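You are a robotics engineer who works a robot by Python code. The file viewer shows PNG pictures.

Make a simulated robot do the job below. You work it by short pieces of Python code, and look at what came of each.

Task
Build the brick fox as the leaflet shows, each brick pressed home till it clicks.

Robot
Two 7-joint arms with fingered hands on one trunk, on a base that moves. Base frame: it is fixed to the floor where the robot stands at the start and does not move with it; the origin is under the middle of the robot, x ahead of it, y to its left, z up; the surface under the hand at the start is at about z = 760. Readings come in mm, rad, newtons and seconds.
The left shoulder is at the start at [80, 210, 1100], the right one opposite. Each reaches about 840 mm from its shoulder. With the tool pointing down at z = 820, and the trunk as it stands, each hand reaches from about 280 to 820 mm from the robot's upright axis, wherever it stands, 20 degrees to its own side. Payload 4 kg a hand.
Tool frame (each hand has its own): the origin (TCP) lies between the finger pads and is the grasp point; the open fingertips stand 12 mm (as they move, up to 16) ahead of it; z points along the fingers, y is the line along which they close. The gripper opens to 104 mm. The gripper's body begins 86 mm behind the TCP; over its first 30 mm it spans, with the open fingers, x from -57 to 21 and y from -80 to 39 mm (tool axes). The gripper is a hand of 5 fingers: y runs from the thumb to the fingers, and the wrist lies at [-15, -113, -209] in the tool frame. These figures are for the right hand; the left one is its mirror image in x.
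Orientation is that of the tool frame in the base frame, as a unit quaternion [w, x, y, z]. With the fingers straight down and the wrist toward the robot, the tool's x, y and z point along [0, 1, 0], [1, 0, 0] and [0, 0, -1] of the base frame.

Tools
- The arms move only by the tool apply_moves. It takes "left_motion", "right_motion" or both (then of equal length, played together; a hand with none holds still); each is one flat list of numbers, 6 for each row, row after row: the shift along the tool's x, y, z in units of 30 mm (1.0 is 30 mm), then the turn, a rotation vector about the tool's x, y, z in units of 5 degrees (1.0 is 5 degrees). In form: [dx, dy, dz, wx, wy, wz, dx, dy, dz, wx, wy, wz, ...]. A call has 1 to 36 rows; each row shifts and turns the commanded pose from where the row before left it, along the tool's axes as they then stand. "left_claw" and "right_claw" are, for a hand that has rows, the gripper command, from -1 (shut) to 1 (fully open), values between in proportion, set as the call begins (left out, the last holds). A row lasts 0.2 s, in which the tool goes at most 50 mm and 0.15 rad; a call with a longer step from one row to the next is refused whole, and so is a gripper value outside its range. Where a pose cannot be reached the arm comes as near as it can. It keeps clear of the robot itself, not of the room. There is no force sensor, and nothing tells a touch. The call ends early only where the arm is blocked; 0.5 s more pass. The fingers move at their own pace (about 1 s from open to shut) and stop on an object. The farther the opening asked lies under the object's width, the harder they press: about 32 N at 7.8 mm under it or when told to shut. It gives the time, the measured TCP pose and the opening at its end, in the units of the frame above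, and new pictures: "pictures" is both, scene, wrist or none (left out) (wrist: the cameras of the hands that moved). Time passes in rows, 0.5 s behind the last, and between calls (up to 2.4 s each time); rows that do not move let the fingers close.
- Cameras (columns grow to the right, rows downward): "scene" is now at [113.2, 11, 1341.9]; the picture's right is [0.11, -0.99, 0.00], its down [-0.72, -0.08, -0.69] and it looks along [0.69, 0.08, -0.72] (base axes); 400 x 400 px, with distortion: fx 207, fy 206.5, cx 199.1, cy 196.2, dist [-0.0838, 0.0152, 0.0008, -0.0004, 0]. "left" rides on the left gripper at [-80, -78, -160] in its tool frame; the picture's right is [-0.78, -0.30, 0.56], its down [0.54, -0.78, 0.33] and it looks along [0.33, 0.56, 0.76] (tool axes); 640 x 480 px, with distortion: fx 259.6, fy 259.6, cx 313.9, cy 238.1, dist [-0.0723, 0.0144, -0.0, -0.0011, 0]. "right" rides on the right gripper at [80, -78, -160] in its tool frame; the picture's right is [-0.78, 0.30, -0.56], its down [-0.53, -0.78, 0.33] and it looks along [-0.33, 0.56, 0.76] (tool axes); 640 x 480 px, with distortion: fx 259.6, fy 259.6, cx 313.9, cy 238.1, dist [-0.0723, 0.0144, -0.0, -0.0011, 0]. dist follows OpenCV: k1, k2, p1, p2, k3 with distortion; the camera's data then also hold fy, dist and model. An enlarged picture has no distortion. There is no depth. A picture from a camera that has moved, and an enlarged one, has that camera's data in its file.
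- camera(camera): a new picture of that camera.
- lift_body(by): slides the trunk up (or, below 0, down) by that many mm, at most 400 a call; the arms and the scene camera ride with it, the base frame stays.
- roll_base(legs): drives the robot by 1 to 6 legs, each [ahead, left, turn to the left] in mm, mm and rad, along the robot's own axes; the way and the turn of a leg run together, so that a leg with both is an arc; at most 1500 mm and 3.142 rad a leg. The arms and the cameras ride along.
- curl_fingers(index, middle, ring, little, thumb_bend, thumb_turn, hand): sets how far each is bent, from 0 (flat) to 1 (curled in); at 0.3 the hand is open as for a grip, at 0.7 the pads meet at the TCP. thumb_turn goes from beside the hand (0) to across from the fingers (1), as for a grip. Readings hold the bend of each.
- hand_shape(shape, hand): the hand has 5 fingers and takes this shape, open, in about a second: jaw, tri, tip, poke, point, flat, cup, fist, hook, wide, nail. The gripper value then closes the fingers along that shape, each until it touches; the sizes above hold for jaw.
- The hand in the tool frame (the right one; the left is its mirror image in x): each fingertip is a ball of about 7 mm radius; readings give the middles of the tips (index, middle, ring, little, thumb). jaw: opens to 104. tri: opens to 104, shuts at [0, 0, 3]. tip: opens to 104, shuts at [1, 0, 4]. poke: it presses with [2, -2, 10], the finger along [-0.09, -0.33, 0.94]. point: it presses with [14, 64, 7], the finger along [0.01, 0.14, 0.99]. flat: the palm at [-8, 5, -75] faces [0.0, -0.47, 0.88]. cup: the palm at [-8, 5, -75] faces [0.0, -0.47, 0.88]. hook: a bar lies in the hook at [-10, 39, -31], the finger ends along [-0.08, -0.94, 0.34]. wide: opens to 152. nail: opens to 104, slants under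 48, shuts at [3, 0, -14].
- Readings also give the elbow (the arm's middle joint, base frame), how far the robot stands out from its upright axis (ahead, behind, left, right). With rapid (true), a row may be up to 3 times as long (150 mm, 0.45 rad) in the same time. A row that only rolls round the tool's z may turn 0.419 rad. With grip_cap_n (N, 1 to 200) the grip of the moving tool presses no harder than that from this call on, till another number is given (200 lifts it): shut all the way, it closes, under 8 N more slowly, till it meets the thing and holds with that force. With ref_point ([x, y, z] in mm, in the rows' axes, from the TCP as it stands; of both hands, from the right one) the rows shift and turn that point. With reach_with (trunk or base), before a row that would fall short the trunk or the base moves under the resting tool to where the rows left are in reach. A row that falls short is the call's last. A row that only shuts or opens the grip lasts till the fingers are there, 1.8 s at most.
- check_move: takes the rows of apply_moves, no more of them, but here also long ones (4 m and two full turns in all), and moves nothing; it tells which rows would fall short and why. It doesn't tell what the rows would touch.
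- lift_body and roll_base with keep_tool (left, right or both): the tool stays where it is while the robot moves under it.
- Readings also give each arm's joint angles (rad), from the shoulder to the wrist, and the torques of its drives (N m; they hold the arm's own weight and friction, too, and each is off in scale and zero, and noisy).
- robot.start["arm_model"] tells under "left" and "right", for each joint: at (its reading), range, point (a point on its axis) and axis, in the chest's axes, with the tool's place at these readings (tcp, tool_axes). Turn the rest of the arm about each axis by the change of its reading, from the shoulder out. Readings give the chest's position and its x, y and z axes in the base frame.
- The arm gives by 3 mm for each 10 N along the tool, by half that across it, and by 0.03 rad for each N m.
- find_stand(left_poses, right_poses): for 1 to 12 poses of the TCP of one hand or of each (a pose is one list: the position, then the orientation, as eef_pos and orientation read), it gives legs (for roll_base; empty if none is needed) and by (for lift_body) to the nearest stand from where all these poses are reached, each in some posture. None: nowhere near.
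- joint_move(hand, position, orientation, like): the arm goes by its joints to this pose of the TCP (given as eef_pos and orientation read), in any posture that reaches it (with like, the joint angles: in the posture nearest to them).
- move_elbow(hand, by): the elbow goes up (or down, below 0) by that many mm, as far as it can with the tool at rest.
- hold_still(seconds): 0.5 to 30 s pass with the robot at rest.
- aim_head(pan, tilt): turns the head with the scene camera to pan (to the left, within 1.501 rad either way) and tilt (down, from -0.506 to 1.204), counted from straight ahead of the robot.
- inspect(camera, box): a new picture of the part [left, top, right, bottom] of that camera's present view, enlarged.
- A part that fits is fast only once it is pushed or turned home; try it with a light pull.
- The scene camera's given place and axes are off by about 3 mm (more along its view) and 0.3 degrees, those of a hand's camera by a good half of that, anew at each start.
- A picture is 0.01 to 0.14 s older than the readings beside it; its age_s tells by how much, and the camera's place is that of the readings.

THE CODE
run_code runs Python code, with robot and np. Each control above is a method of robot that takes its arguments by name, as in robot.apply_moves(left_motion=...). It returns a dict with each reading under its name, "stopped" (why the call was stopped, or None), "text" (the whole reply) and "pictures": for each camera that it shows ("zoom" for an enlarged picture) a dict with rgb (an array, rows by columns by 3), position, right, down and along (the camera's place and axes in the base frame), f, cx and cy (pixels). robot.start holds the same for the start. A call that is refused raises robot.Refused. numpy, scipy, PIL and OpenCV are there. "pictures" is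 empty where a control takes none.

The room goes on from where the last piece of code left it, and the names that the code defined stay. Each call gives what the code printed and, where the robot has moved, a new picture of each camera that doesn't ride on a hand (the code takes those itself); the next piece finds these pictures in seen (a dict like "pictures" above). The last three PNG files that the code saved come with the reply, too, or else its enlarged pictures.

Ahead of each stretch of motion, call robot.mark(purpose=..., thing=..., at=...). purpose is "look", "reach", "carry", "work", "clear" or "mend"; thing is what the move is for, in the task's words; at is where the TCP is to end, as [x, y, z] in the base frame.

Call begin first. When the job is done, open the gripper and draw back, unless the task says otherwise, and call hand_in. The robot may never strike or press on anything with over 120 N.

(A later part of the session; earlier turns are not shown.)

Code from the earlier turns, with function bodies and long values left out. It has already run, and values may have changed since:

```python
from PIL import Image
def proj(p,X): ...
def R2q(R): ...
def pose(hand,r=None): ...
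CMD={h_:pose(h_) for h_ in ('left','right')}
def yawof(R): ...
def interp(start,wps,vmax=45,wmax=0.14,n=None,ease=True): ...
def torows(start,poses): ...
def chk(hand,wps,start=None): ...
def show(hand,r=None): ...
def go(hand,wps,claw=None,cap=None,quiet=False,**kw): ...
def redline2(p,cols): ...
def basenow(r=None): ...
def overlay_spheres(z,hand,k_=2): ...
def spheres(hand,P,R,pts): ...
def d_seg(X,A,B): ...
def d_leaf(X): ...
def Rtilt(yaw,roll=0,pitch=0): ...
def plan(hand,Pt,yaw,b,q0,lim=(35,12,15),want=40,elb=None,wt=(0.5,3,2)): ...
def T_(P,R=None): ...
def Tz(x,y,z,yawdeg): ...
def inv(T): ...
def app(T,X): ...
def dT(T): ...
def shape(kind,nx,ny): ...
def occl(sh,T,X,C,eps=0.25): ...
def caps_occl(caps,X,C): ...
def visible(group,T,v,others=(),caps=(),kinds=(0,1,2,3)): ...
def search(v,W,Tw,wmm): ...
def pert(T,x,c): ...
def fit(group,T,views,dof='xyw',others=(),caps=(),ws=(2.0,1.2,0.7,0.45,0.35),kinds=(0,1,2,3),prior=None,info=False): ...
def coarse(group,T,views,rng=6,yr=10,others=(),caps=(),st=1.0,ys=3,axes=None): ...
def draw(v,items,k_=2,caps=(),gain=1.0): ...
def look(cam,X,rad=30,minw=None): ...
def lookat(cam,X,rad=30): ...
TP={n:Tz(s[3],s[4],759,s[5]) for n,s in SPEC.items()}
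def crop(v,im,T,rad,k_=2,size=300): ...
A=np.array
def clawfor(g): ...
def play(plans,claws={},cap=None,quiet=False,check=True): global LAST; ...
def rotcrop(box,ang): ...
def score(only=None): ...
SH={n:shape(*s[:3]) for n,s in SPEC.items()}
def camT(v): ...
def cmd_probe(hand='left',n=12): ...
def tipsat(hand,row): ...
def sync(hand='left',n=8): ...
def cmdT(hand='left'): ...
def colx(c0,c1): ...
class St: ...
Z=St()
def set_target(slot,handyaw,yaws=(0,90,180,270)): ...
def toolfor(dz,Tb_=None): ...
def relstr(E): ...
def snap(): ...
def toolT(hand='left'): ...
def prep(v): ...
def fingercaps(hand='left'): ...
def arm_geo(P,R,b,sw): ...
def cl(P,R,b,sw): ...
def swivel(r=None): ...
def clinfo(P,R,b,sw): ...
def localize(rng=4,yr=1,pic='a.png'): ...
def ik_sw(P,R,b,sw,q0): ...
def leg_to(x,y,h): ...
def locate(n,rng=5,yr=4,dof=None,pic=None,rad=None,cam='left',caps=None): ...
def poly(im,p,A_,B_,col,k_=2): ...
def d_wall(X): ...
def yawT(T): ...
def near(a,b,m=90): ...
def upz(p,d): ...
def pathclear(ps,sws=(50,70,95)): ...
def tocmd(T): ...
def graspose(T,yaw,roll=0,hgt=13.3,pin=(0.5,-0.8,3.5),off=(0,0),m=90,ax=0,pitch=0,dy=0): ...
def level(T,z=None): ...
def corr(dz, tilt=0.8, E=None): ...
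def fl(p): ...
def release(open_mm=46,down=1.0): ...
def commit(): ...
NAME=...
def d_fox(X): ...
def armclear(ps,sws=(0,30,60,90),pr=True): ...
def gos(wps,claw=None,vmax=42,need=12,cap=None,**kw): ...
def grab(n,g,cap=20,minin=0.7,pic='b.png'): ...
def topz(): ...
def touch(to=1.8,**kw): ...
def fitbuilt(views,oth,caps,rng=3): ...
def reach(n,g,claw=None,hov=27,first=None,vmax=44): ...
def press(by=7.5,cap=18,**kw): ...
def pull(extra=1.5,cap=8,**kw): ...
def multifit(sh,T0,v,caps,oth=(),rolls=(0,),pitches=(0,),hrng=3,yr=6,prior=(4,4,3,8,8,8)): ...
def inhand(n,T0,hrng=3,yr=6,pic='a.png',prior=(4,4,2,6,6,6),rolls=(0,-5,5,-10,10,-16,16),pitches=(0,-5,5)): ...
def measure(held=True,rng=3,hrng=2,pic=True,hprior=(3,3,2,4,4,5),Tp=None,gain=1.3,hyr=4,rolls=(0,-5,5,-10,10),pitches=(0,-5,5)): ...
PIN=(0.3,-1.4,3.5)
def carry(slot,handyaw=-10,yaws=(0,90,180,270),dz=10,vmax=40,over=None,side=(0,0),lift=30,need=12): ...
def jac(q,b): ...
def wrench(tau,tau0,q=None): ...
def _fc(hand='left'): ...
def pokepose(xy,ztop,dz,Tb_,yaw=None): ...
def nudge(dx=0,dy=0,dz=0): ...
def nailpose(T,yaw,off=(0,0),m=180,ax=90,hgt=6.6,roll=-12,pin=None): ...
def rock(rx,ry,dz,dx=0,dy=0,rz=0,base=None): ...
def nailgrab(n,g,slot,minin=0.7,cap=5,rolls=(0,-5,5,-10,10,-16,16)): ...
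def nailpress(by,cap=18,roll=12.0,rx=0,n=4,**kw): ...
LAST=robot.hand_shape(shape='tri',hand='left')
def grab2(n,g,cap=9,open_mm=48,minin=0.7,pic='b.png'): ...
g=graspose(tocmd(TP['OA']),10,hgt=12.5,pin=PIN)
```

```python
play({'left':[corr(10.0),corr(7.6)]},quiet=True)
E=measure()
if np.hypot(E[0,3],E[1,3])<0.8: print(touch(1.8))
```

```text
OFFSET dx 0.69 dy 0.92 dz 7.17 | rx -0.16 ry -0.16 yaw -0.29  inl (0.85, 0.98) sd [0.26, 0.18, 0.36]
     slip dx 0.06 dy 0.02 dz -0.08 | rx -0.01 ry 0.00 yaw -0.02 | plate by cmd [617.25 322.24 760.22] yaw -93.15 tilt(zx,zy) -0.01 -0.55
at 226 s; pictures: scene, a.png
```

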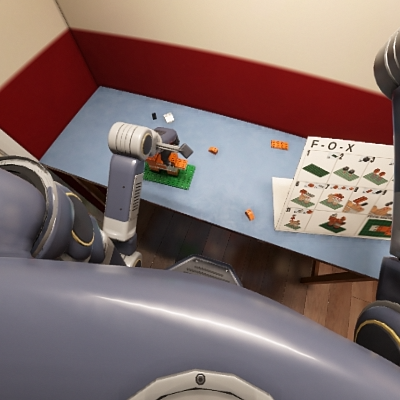

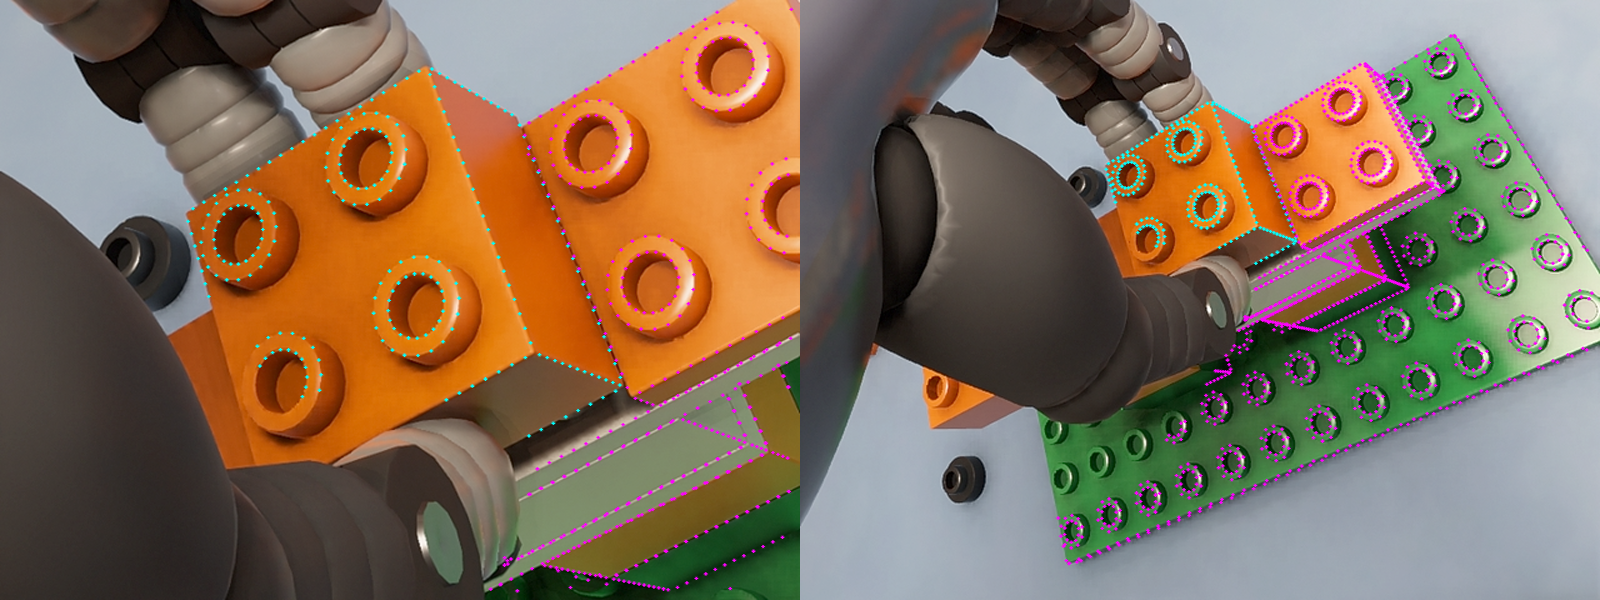

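```python
robot.mark(purpose='work',thing='press '+NAME[Z.n]+' home',at=fl(corr(0)[0])); Z.zfree=Z.Tbc[2,3]
play({'left':[corr(7.1),corr(6.0),corr(4.0),corr(2.2)]},quiet=True); print(LAST['left_joint torques'])
E=measure(); print('squeeze',Z.zfree-Z.Tbc[2,3])
```

```text
[-0.68, 2.8, 1.62, 3.85, 0.37, 0.5, 0.11]
  OFFSET dx 0.63 dy -0.60 dz 5.30 | rx 0.44 ry -4.02 yaw -0.40  inl (0.86, 1.0) sd [0.26, 0.2, 0.37]
     slip dx -0.20 dy -0.61 dz 0.64 | rx -3.84 ry -0.42 yaw -0.20 | plate by cmd [617.45 322.44 757.83] yaw -92.95 tilt(zx,zy) 0.05 -0.70
squeeze 2.3814969616598773
at 227 s; pictures: scene, a.png
```

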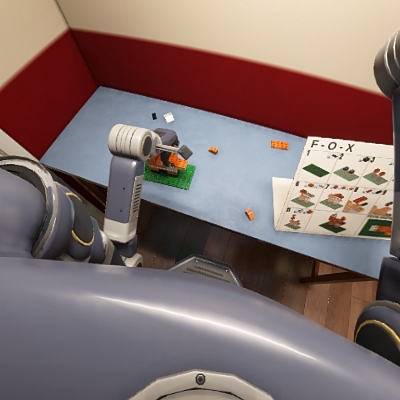

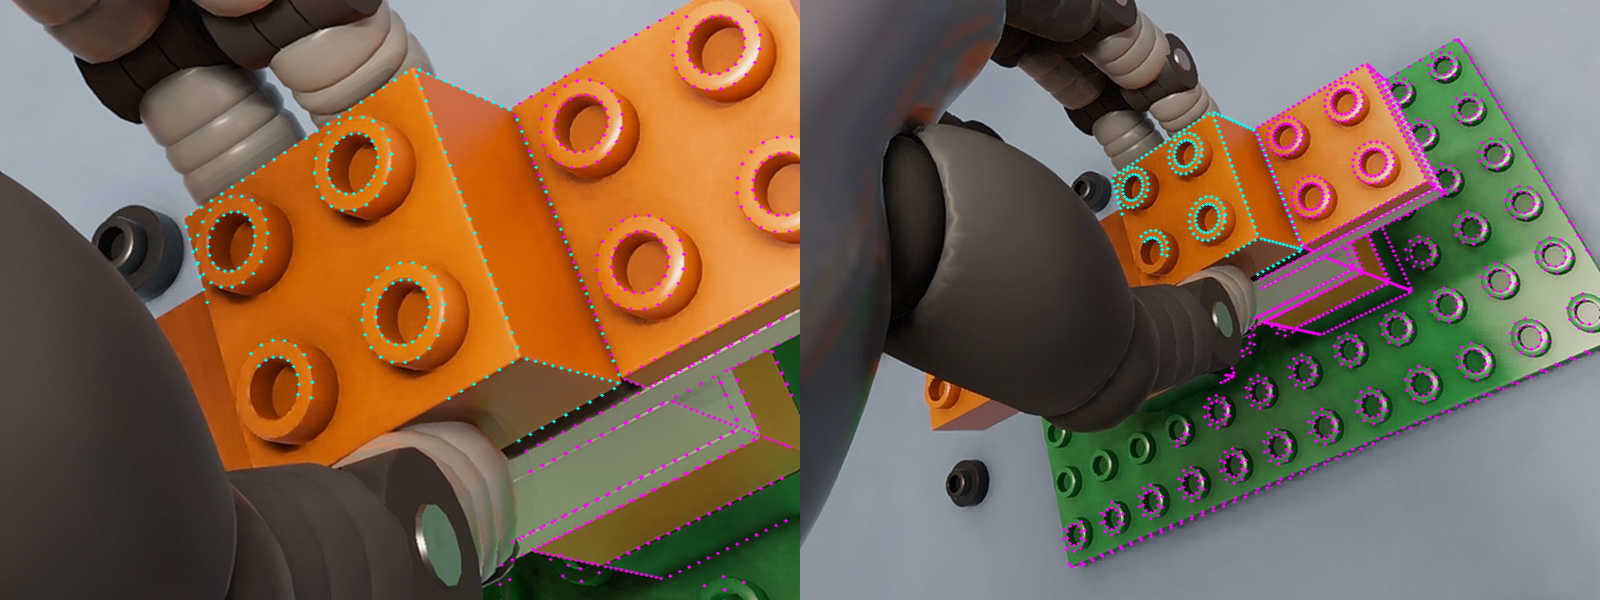

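```python
p1=rock(0,0,1.6,dx=-1.0,dy=0.4); p2=rock(-0.3,3.4,-0.4,dx=-1.0,dy=0.5,rz=0.3)
play({'left':[p1,p2]},quiet=True); print(LAST['left_joint torques'])
E=measure(); print('squeeze',Z.zfree-Z.Tbc[2,3])
```

```text
[-1.41, 3.77, 1.2, 5.07, 0.21, 0.55, 0.21]
  OFFSET dx -0.16 dy -0.14 dz 3.45 | rx -0.15 ry 1.40 yaw 0.01  inl (0.87, 1.0) sd [0.27, 0.25, 0.38]
     slip dx -0.04 dy 0.41 dz -0.24 | rx 2.07 ry 0.09 yaw 0.09 | plate by cmd [617.78 323.10 759.06] yaw -92.96 tilt(zx,zy) -0.15 -0.74
squeeze 1.1563429138751644
at 228 s; pictures: scene, a.png
```

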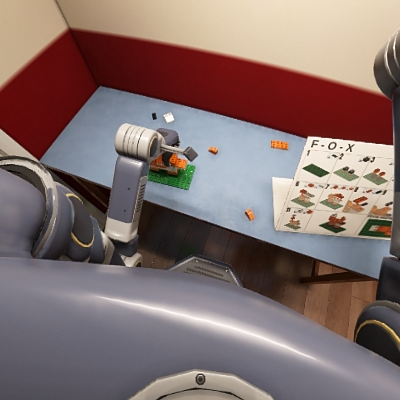

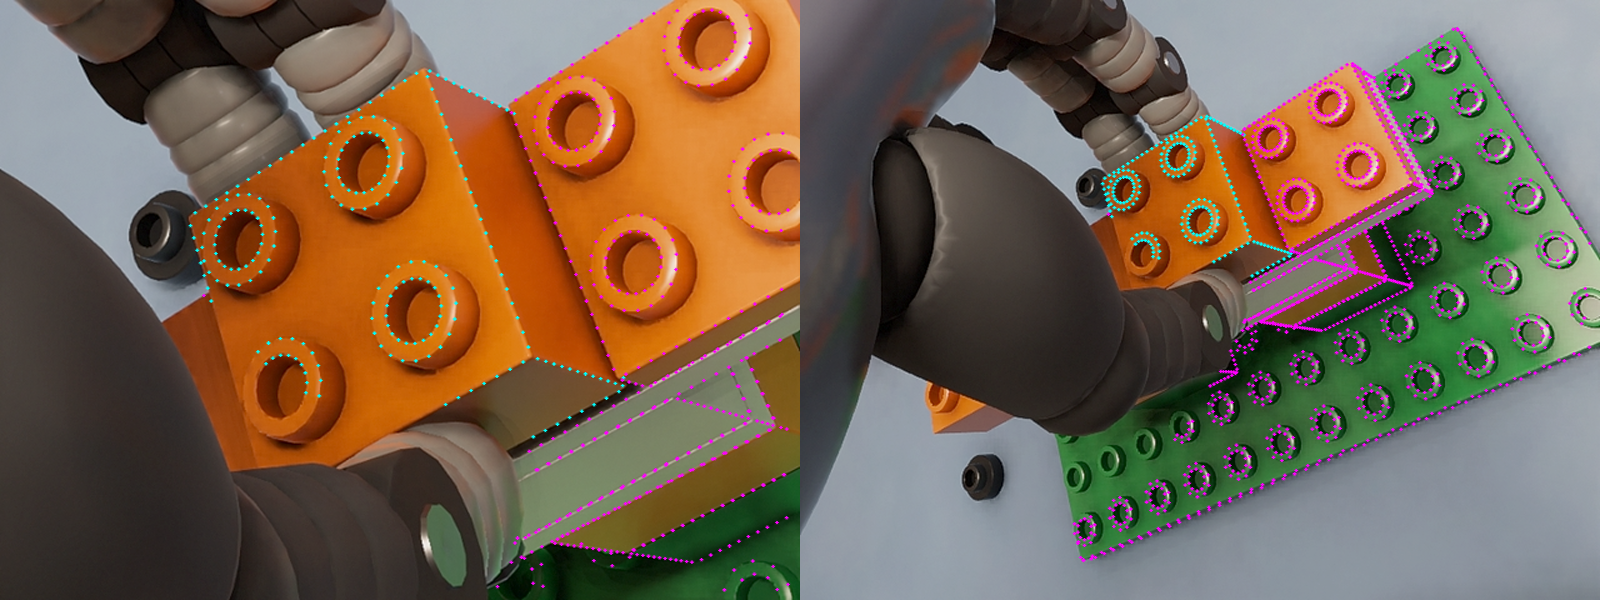

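```python
play({'left':[rock(0,-1.0,-2.8),rock(0,-1.4,-5.6),rock(0,-1.4,-8.4),rock(0,-1.4,-11)]},{'left':-1},cap=24,quiet=True); print(LAST['left_joint torques'])
E=measure(hrng=3); print('squeeze',Z.zfree-Z.Tbc[2,3])
if E[2,3]<0.6: print(pull(extra=1.3,cap=10,pic='b.png'))
```

```text
[-1.48, 1.13, 1.1, -0.16, 0.41, -0.61, 0.13]
  OFFSET dx -0.28 dy 0.09 dz -0.18 | rx 0.27 ry 0.38 yaw -0.26  inl (0.87, 0.99) sd [0.29, 0.27, 0.4]
     slip dx -0.26 dy -0.04 dz 1.19 | rx 0.29 ry 0.22 yaw -0.56 | plate by cmd [616.57 322.81 752.84] yaw -93.25 tilt(zx,zy) 0.50 -0.68
squeeze 7.376298413425047
pull
  OFFSET dx -0.09 dy -0.11 dz 0.09 | rx 0.14 ry 0.22 yaw -0.23  inl (0.87, 1.0) sd [0.31, 0.28, 0.43]
     slip dx 0.08 dy -0.34 dz -1.13 | rx -0.08 ry -0.43 yaw 0.79 | plate by cmd [617.17 322.75 760.15] yaw -92.50 tilt(zx,zy) -0.07 -0.73
True
at 230 s; pictures: scene, a.png, b.png
```

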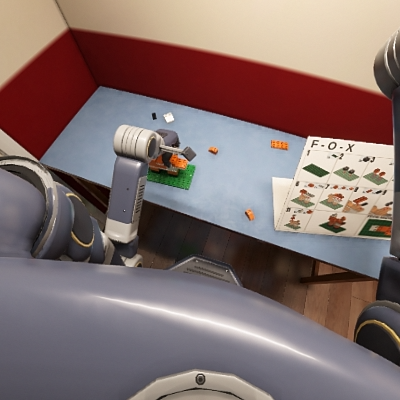

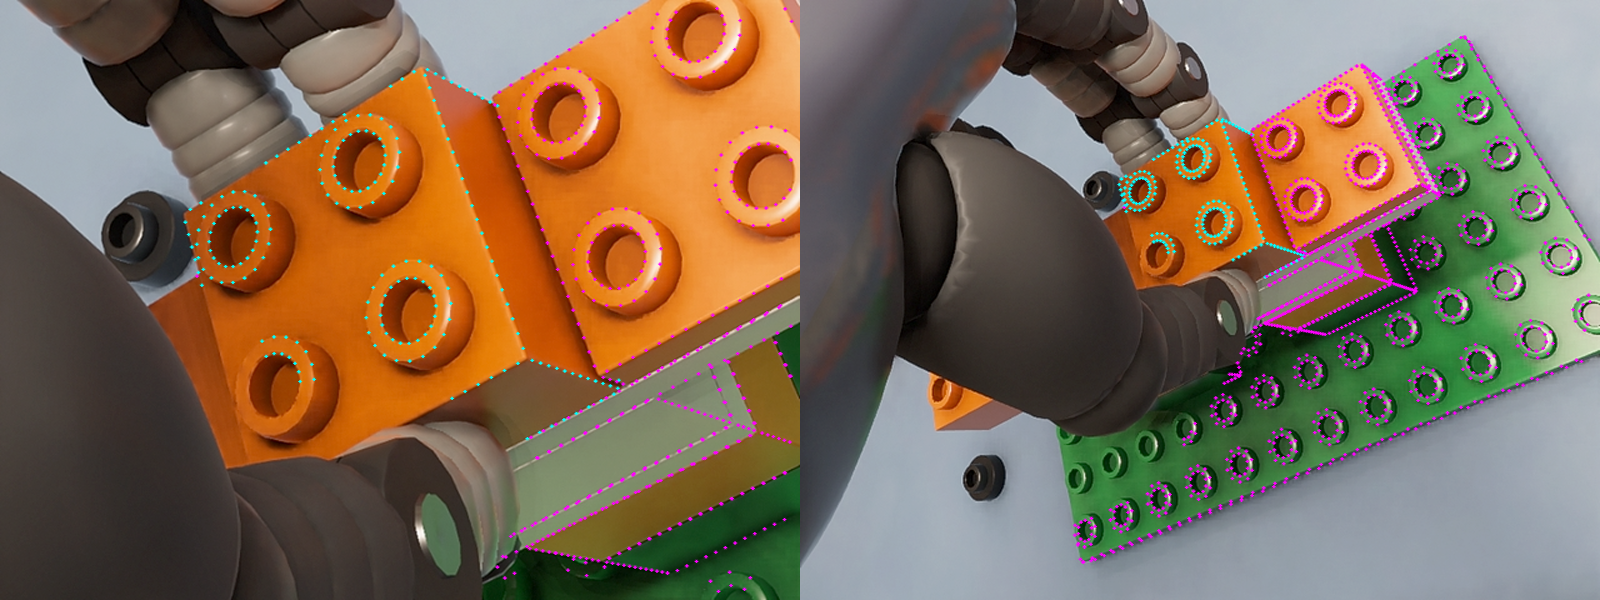

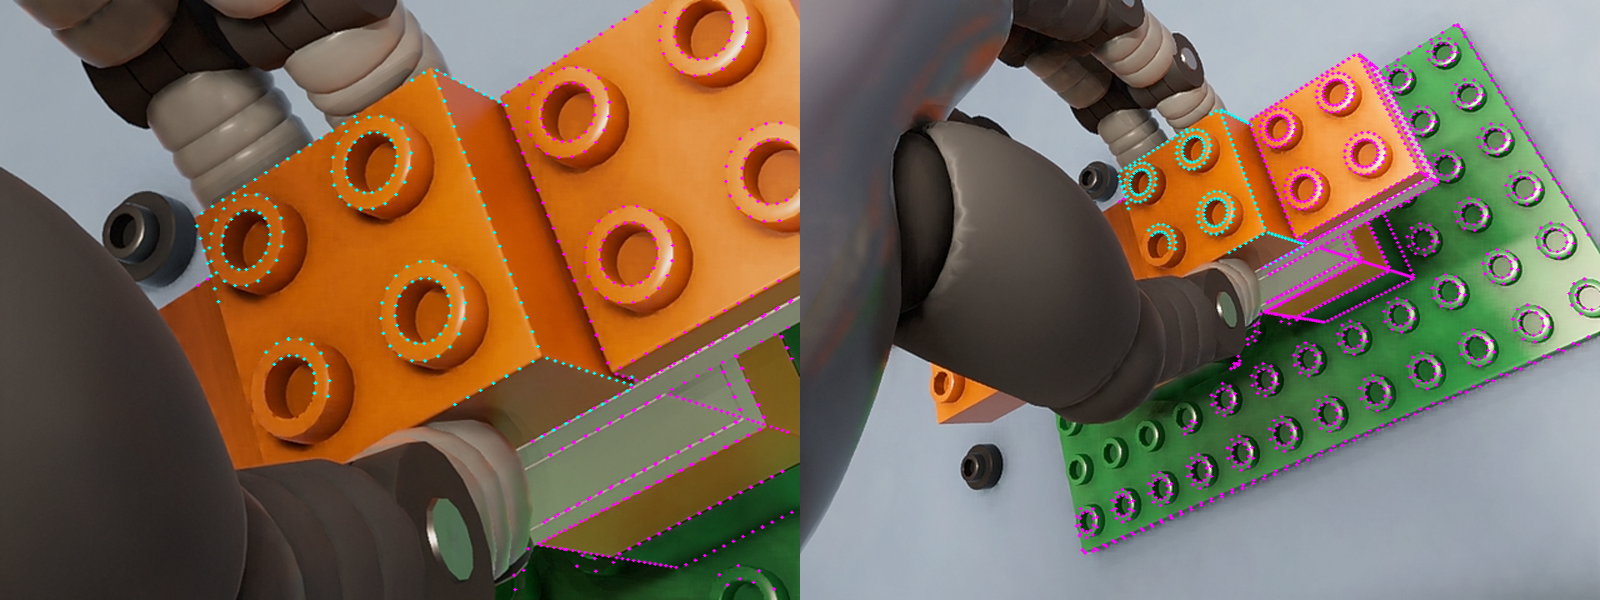

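```python
release(46,down=1.0); commit()
print(dT(TP['T12']),SH['T12']['a'],SH['T12'].get('b'))
g=nailpose(TP['T12'],20,m=180,ax=0); print(g[0],yawof(g[1]))
reach('T12',g,hov=38,first=CMD['left'][0][2]+30)
LAST=robot.hand_shape(shape='nail',hand='left'); snap()
TP['T12']=locate('T12',rng=8,yr=8,dof='xyzw',pic='a.png')
try: TP['WS']=locate('WS',rng=8,yr=8,dof='xyzw',pic='b.png')
except Exception as e: print(e)
```

```text
[865.70 444.57 759.00] yaw 25.95 tilt(zx,zy) 0.00 0.00 15.75 7.75
[867.60818726 444.87430881 751.43703105] 25.950133630102258
  clear fox/leaflet/wall/left wall [ 63. 257.  59. 159.]
left t 234.7 P [867.5 446.  791.9] yaw 26.1 P-cmd [-0.1  1.1  2.5] rot err [-0.18  0.15  0.11] gap 45.4 stopped None 
   q [0.6, 0.723, -0.438, 1.04, 0.243, -1.018, 0.408] elbow [439.7, 412.6, 932.8] chest z 1169.5
T12 [865.86 441.56 759.31] yaw 26.11 tilt(zx,zy) 0.00 0.00 inl 0.99 n 106 moved [ 0.2 -3.   0.3]
WS [860.02 375.27 759.48] yaw -140.92 tilt(zx,zy) 0.00 0.00 inl 0.92 n 250 moved [-0.5 -2.7  0.5]
at 236 s; pictures: scene, a.png, b.png
```

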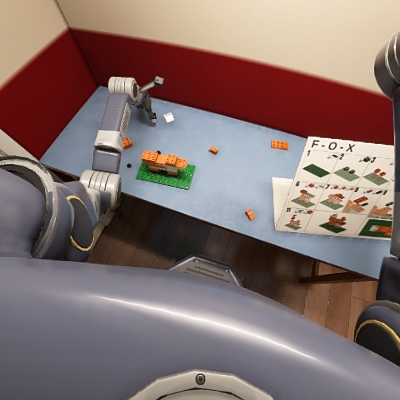

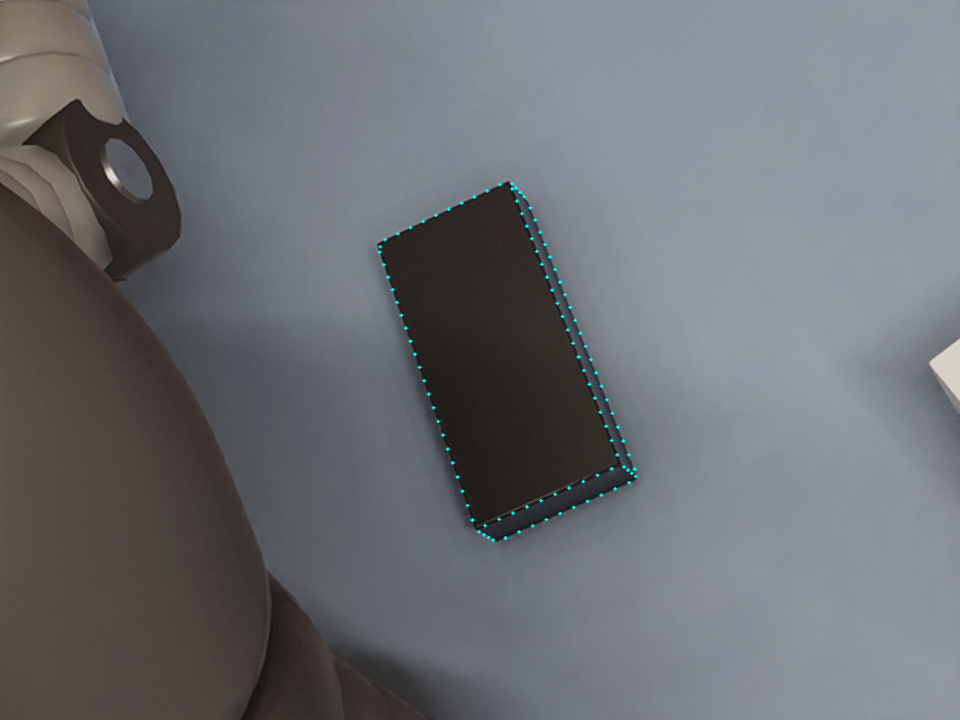

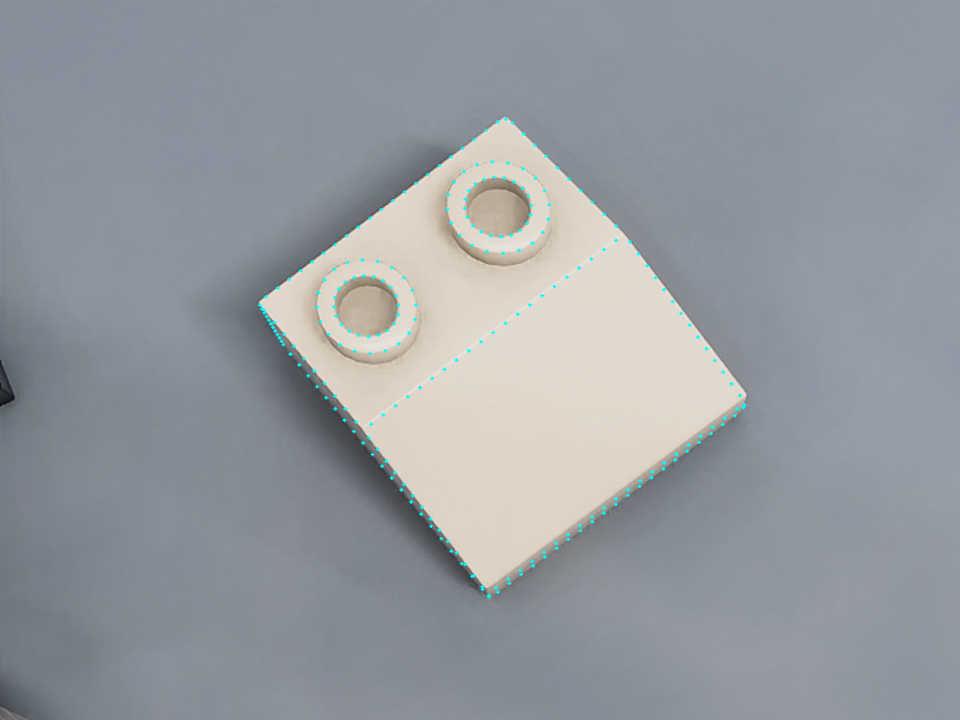

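```python
def nailready(n,g,open_mm,hov=27):
    robot.mark(purpose='reach',thing=NAME[n],at=fl(g[0])); d=CMD['left'][0][2]-g[0][2]
    play({'left':[upz(g,hov+(d-hov)*0.66),upz(g,hov+(d-hov)*0.3),upz(g,hov)]},{'left':clawfor(open_mm)},quiet=True); print('gap',LAST['left_finger_gap']); snap()
    assert LAST['left_finger_gap']<48
g=nailpose(tocmd(TP['T12']),26,m=180,ax=0)
nailready('T12',g,43)
TP['T12']=locate('T12',rng=3,yr=4,dof='xyzw')
g=nailpose(tocmd(TP['T12']),26,m=180,ax=0); print(g[0])
nailgrab('T12',g,'nose',minin=0.6)
```

```text
gap 52.4
Traceback (most recent call last):
  File "code121", line 7, in <module>
    nailready('T12',g,43)
    ~~~~~~~~~^^^^^^^^^^^^
  File "code121", line 5, in nailready
    assert LAST['left_finger_gap']<48
           ^^^^^^^^^^^^^^^^^^^^^^^^^^
AssertionError
at 238 s; pictures: scene
```

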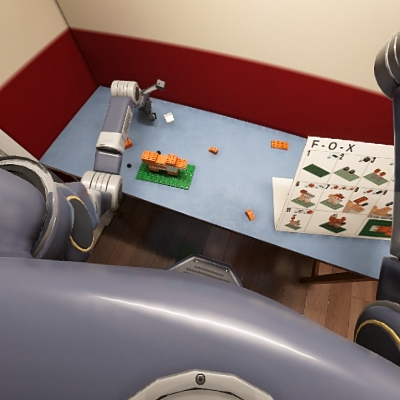

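```python
r=robot.camera(camera='left'); print([k for k in r][:8], r.get('left_finger_gap'), r.get('left_fingertips'))
Image.fromarray(r['pictures']['left']['rgb']).save('a.png')
```

```text
['stopped', 'text', 'taken', 'pictures'] None None
at 238 s; pictures: a.png
```

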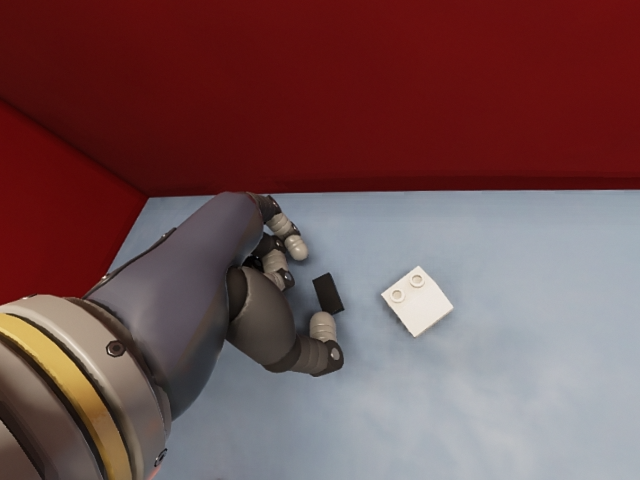

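```python
snap(); TP['T12']=locate('T12',rng=3,yr=4,dof='xyzw')
g=nailpose(tocmd(TP['T12']),26,m=180,ax=0); print(g[0])
nailgrab('T12',g,'nose',minin=0.6)
```

```text
T12 [866.06 441.55 759.97] yaw 26.15 tilt(zx,zy) 0.00 0.00 inl 0.99 n 94 moved [ 0.2 -0.   0.7]
[867.41526015 442.22127082 751.90205187]
left t 240.1 P [867.5 442.9 752.9] yaw 26.2 P-cmd [0.1 0.7 1. ] rot err [-0.19  0.16  0.41] gap 28.5 stopped None 
   q [0.581, 0.7, -0.435, 0.944, 0.234, -0.908, 0.403] elbow [435.0, 409.9, 926.1] chest z 1169.5
gap 28.5
  held [862.55 440.09 759.42] yaw 24.38 tilt(zx,zy) 0.13 -0.32 inl 0.95 in tool [-1.5  -5.41 -6.15] tips [[-3.0, 17.3, -14.1], [9.2, -3.9, -49.0], [-2.0, -25.6, -16.4]]
  held [864.70 442.35 778.15] yaw 24.40 tilt(zx,zy) 2.77 -12.61 inl 0.99 in tool [ 0.15 -4.31 -3.72] tips [[-2.3, 17.4, -13.1], [8.9, -3.5, -53.6], [-1.5, -25.5, -14.7]]
gap 25.8
at 241 s; pictures: scene, b.png
```

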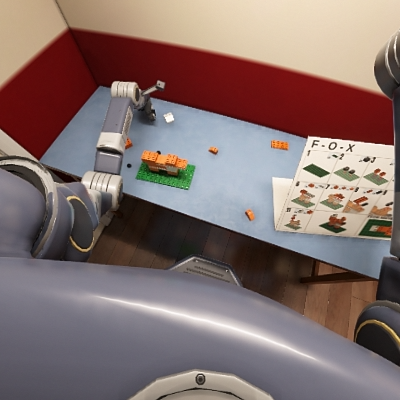

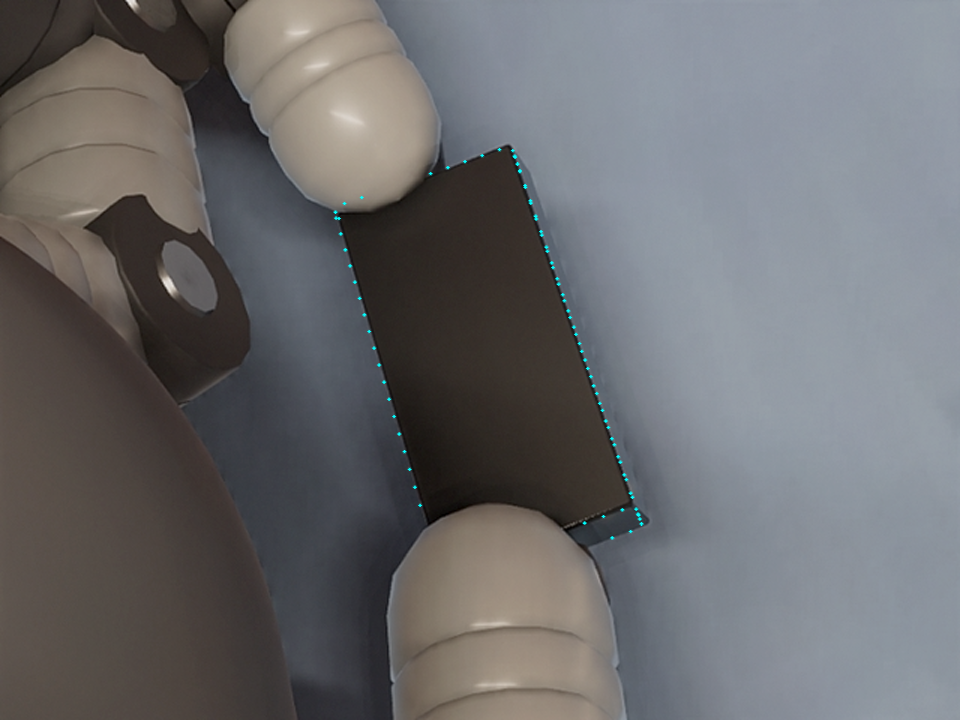

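```python
snap(); Th=Z.tT@Z.H
v=lookat('left',Th[:3,3]+[0,0,3],20)
im=v['rgb'].astype(float); im=np.clip((im/255)**0.7*1.35*255,0,255).astype(np.uint8)
Image.fromarray(im).resize((1280,960),Image.LANCZOS).save('a.png')
```

```text
at 241 s; pictures: a.png
```

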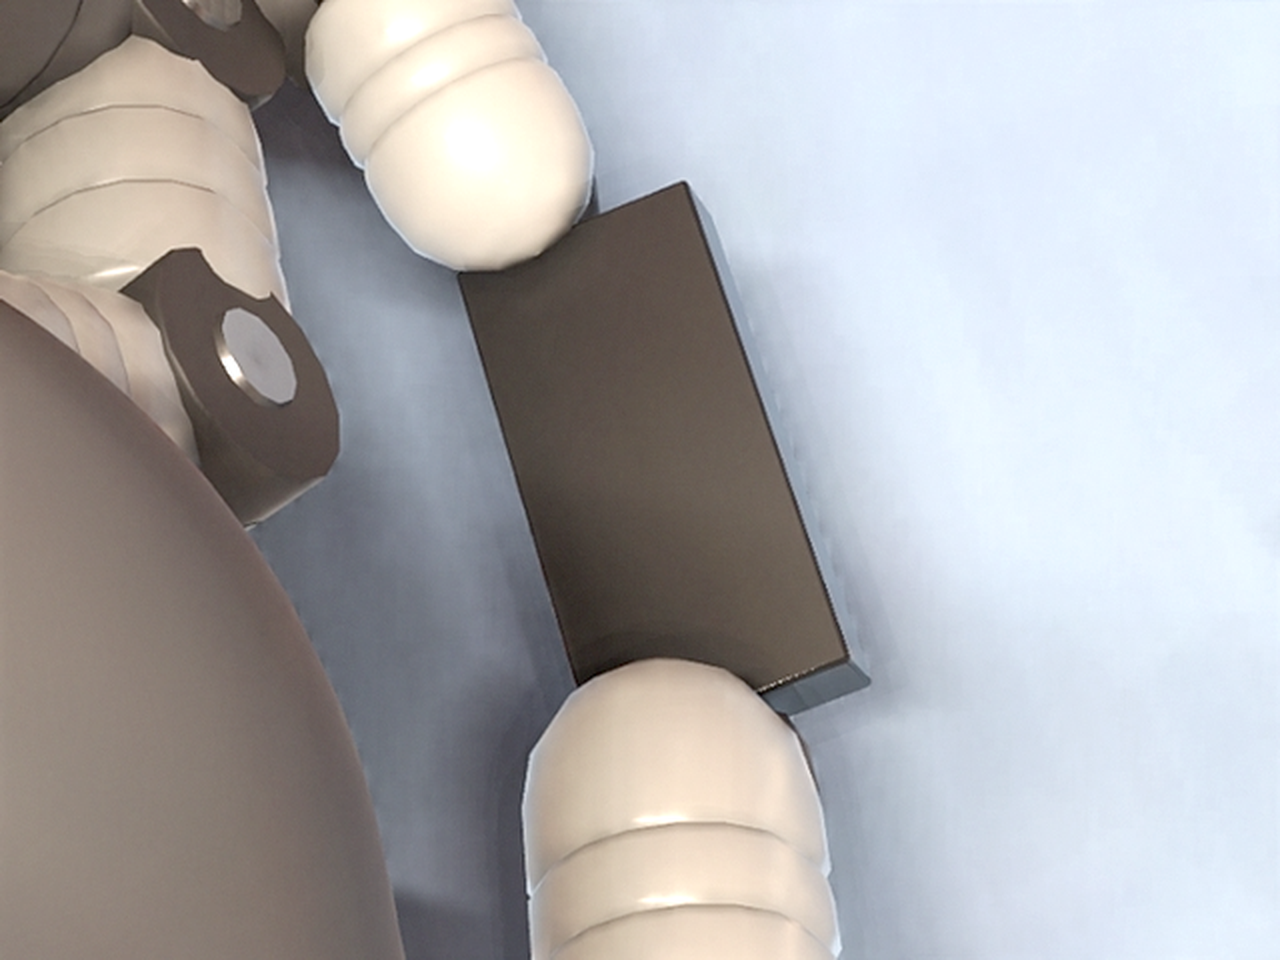

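```python
sh=SH['T12']; print({k:(np.shape(x) if hasattr(x,'shape') else x) for k,x in sh.items() if k!='planes'})
from scipy.optimize import least_squares
Th=Z.tT@Z.H; print((inv(Z.tT)@Th)[:3,:3].round(2))
a,b,h=sh['a'],sh['b'],sh['h']
C=A([[a,-b,h],[-a,-b,h],[-a,-b,0],[a,b,h],[a,-b,0]]); print(proj(v,app(Th,C))*2)
```

```text
{'P': (140, 3), 'T': (140, 3), 'K': (140,), 'N': (6, 3), 'D': (6,), 'studs': (0, 2), 'h': 6.15, 'a': 15.75, 'b': 7.75, 'kind': 'tile'}
[[-0.04  0.91 -0.42]
 [ 1.    0.02 -0.04]
 [-0.03 -0.42 -0.91]]
[[685.96987078 181.15942549]
 [850.94540327 660.33512629]
 [861.45481626 689.25406479]
 [449.00860725 263.45541344]
 [700.03401052 220.53852525]]
at 241 s; pictures: none, as the robot has not moved
```

```python
def pnp(v,T0,pts,lines=(),sc=2.0,prior=(6,6,4,20,10,10)):
    c=T0[:3,3].copy(); Rt=Z.tT[:3,:3]
    def mk(x): return pert(T0,np.r_[Rt@x[:3],Rt@x[3:]],c)
    def res(x):
        T=mk(x); r=[(proj(v,app(T,A([X],float)))[0]*sc+(sc-1)/2-u)/1.5 for X,u in pts]
        for (X1,X2),u in lines:
            p=proj(v,app(T,A([X1,X2],float)))*sc+(sc-1)/2; d=p[1]-p[0]; n=A([-d[1],d[0]])/np.linalg.norm(d); r.append([n@(A(u)-p[0])/1.5])
        return np.concatenate(r+[x/A(prior)])
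    s=least_squares(res,np.zeros(6)); print('res',s.fun[:-6].round(1),'sd',np.sqrt(np.diag(np.linalg.inv(s.jac.T@s.jac))).round(2)); return mk(s.x)
pts=[([a,-b,h],(686,180)),([-a,-b,h],(848.5,657)),([-a,-b,0],(872,683)),([a,b,h],(457,273))]
lines=[(([a,b,h],[-a,b,h]),(577,686)),(([-a,-b,h],[-a,b,h]),(757,692)),(([-a,-b,0],[-a,b,0]),(787,715)),(([a,-b,0],[-a,-b,0]),(711,216))]
T=pnp(v,Th,pts,lines); H2=inv(Z.tT)@T; print(dT(T),H2.round(2)); print('roll rel',np.degrees(np.arcsin(H2[0,2])))
Image.fromarray(draw(v,[(sh,T)],k_=2,gain=1.4)).save('a.png')
```

```text
res [-0.1  0.   0.2 -0.2 -0.2 -0.2  0.1 -0.1 -0.1  0.1  0.2  0. ] sd [0.25 0.27 0.51 0.52 0.67 0.31]
[865.09 441.92 777.15] yaw 24.44 tilt(zx,zy) 0.59 -6.15 [[-0.04  0.95 -0.31 -0.18]
 [ 1.    0.03 -0.03 -4.16]
 [-0.02 -0.31 -0.95 -2.63]
 [ 0.    0.    0.    1.  ]]
roll rel -18.002232220562377
at 241 s; pictures: a.png
```

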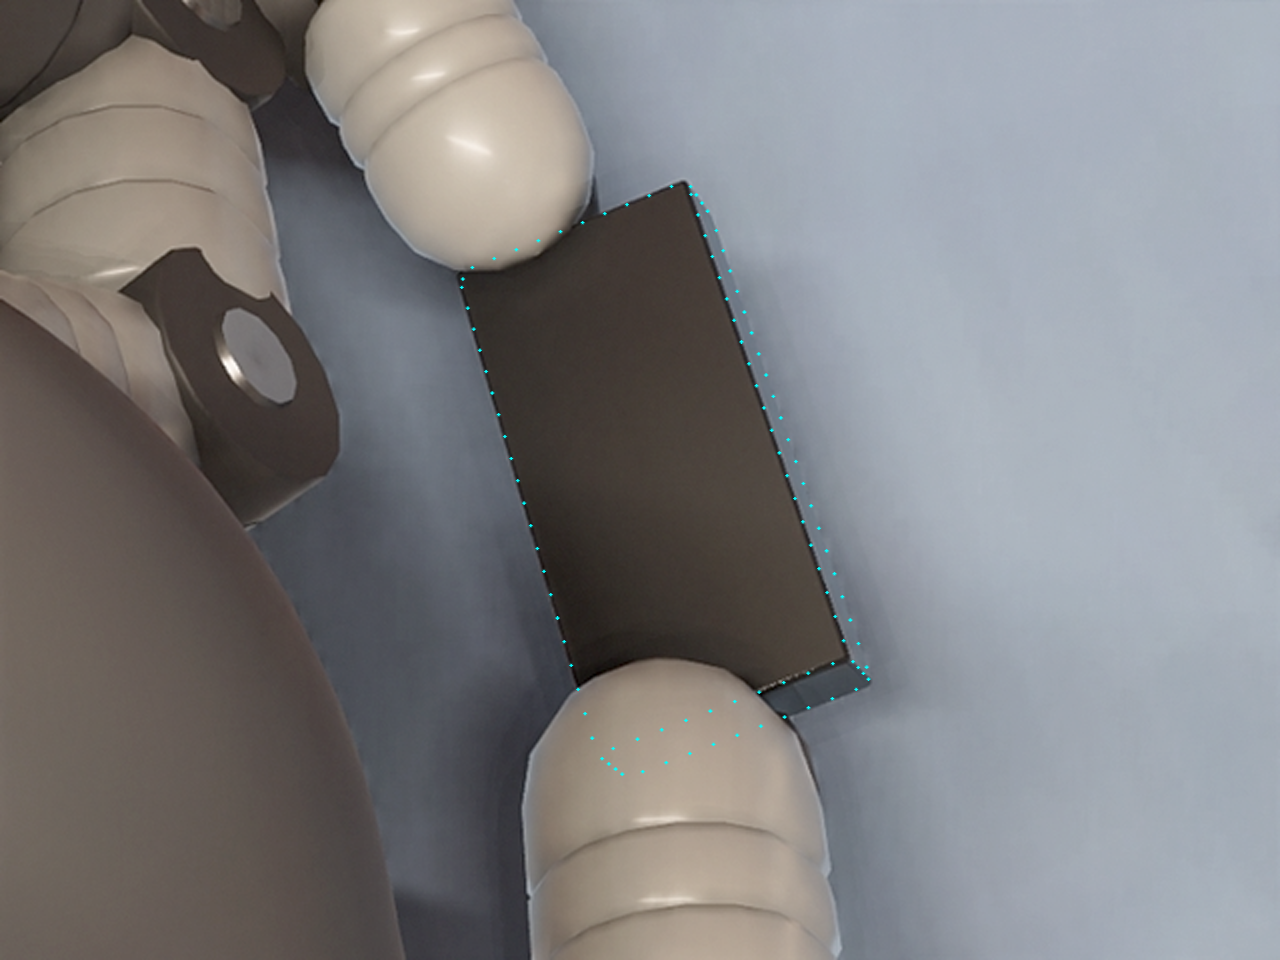

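```python
Z.H=H2
sh=SH['T12']; keep=~((sh['P'][:,2]<0.1)&(np.abs(sh['T'][:,0])>0.9)); SH['T12full']=dict(sh)
SH['T12']=dict(sh,P=sh['P'][keep],T=sh['T'][keep],K=sh['K'][keep])
Z.Tb=Z.Tb0.copy()
carry('nose',yaws=(90,270),dz=11,lift=40)
kwT=dict(hprior=(3,3,1.0,1.5,1.5,3),rolls=(0,),pitches=(0,),gain=1.5)
E=measure(**kwT)
```

```text
clear fox/leaflet/wall/left wall [ 66. 273.  59. 154.]
left t 244.1 P [619.4 249.7 850.6] yaw -0.8 P-cmd [ 1.3 -0.4 -0.5] rot err [-0.07  0.22  0.06] gap 27.4 stopped None 
   q [0.691, 0.024, -0.545, 2.128, 0.3, -1.522, 0.133] elbow [270.0, 322.2, 866.1] chest z 1167.2
  OFFSET dx -0.83 dy 0.23 dz 11.01 | rx 0.02 ry -0.10 yaw -0.76  inl (0.76, 0.97) sd [0.37, 0.18, 0.72]
     slip dx 0.18 dy 0.07 dz 0.18 | rx 0.43 ry -0.09 yaw -0.02 | plate by cmd [616.33 322.90 760.43] yaw -91.76 tilt(zx,zy) -0.10 -0.53
at 244 s; pictures: scene, a.png
```

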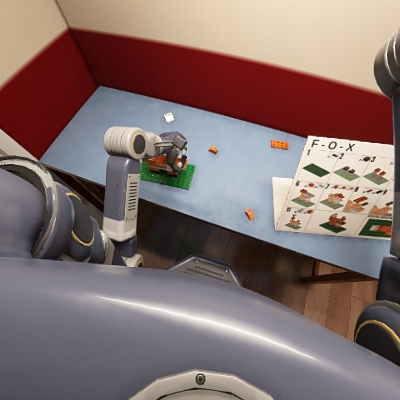

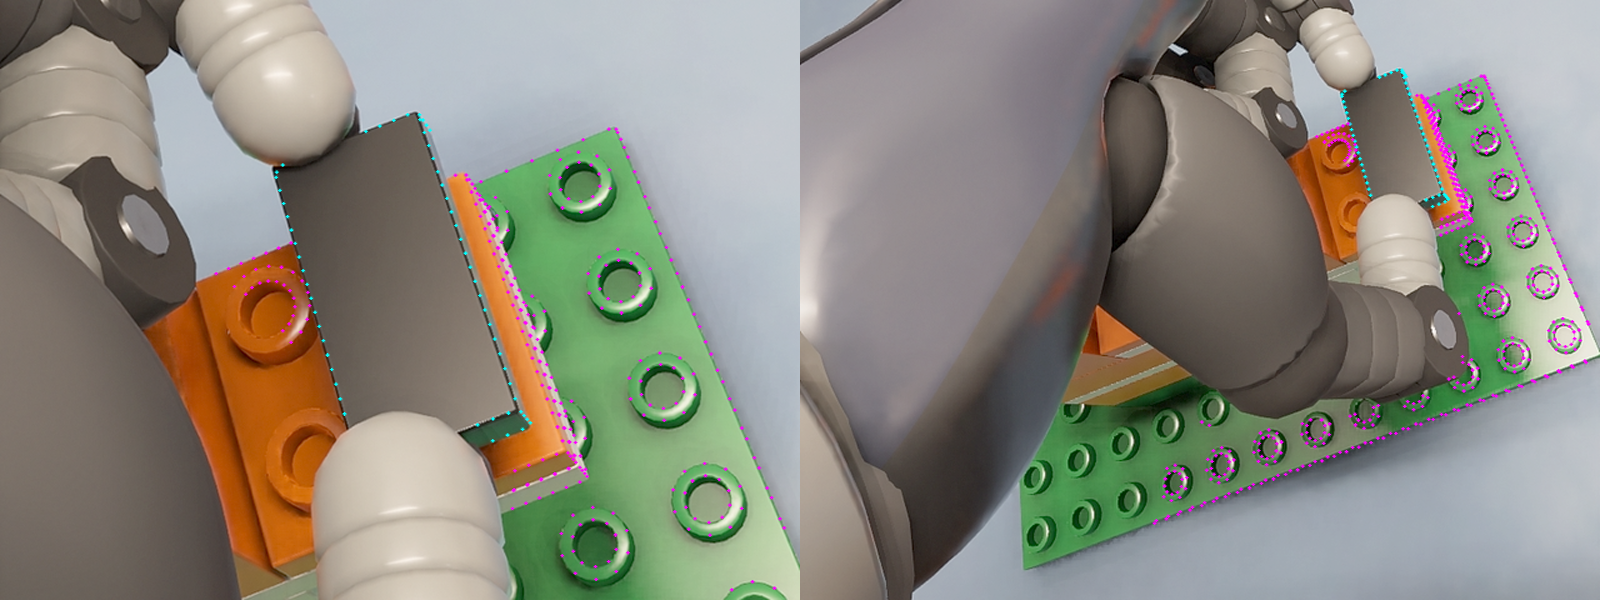

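```python
ok=touch(2.4,**kwT); print(ok,'squeeze',Z.zfree-Z.Tbc[2,3])
v=lookat('left',app(Z.Tb,[76,-6,86]),18); im=np.clip((v['rgb']/255.)**0.8*1.2*255,0,255).astype(np.uint8); Image.fromarray(im).resize((1280,960),Image.LANCZOS).save('b.png')
```

```text
touch, torques [-0.6, 3.9, 1.76, 5.42, 0.41, 0.91, 0.11]
  OFFSET dx 0.10 dy 0.57 dz 3.22 | rx -0.20 ry 0.22 yaw 0.06  inl (0.78, 0.95) sd [0.38, 0.19, 0.73]
     slip dx 0.16 dy -0.16 dz -0.06 | rx 0.27 ry 0.13 yaw 0.34 | plate by cmd [615.66 322.84 759.60] yaw -91.48 tilt(zx,zy) -0.18 -0.56
True squeeze 0.8300523603220427
at 245 s; pictures: scene, a.png, b.png
```

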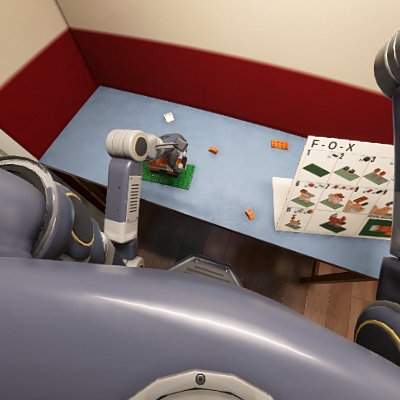

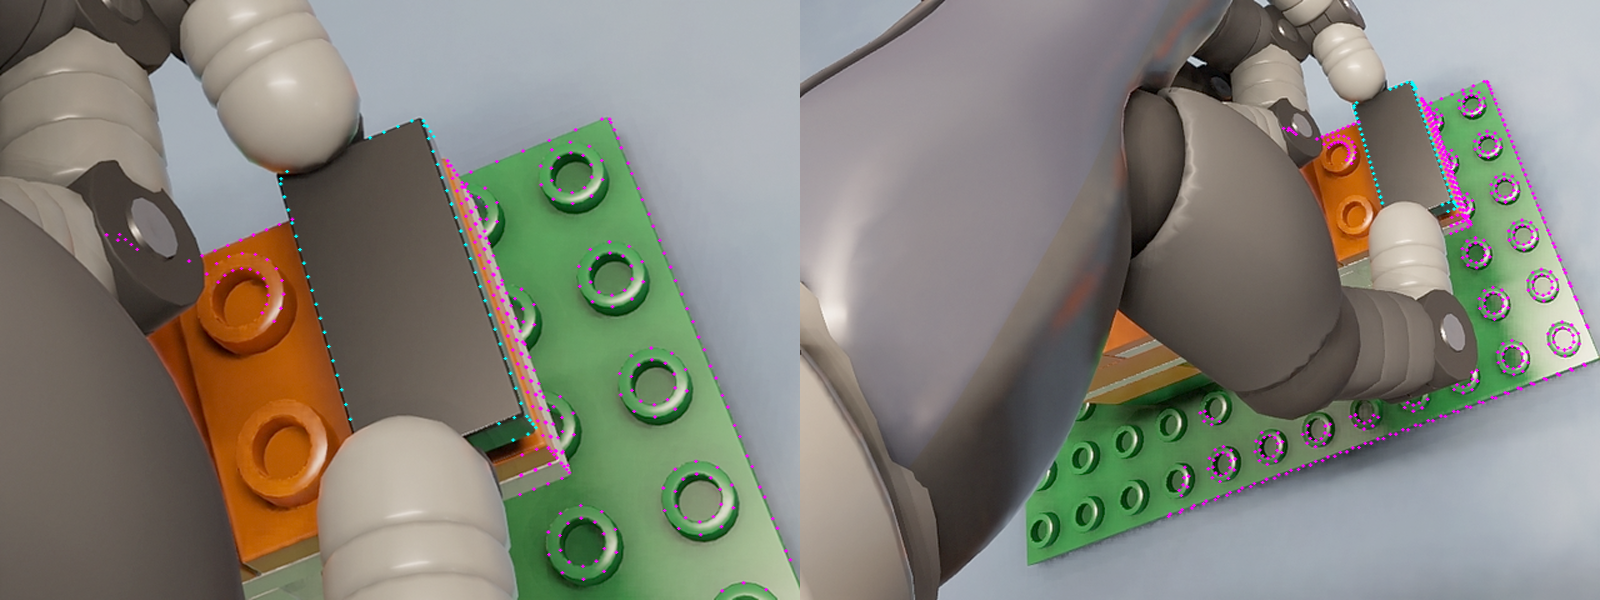

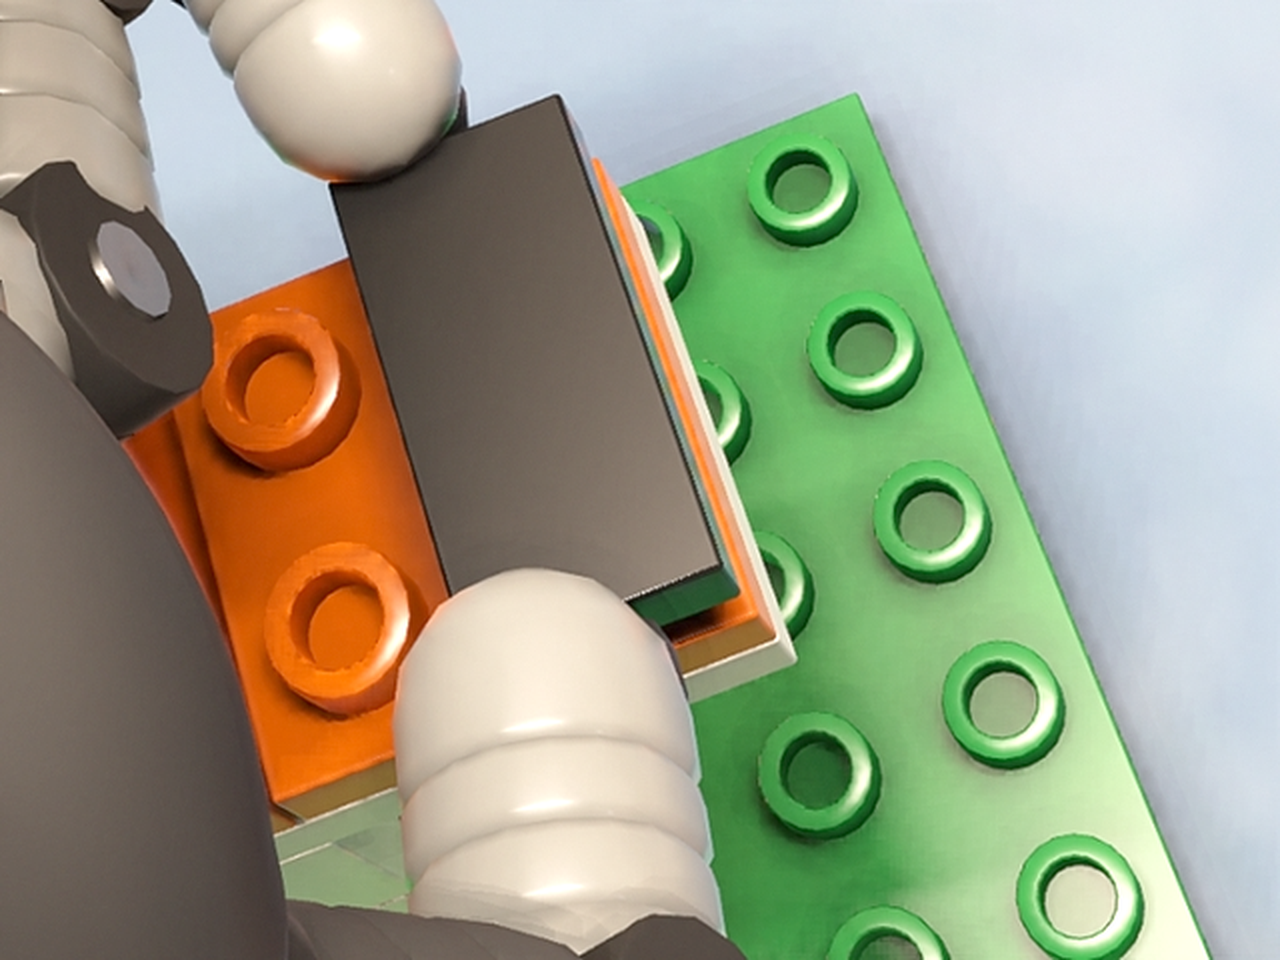

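```python
play({'left':[nudge(0,-0.3,-1.0),nudge(0,-0.35,-2.0)]},quiet=True); print(LAST['left_joint torques'])
E=measure(**kwT); print('squeeze',Z.zfree-Z.Tbc[2,3])
if E[2,3]<3.3 and np.hypot(E[0,3],E[1,3])<0.9:
    kw2=dict(kwT,hprior=(3,3,1.5,3,3,3),pic='b.png')
    print(nailpress(6.0,cap=14,rx=-0.8,n=3,**kw2))
```

```text
[-0.6, 3.45, 1.71, 5.07, 0.27, 0.47, 0.11]
  OFFSET dx -0.64 dy 0.96 dz 1.37 | rx 0.01 ry -0.05 yaw 0.30  inl (0.79, 0.93) sd [0.39, 0.19, 0.73]
     slip dx 0.68 dy 0.44 dz 0.12 | rx -0.21 ry -0.18 yaw 0.26 | plate by cmd [615.53 322.61 759.65] yaw -91.46 tilt(zx,zy) -0.15 -0.62
squeeze 0.7786946670674979
at 246 s; pictures: scene, a.png
```

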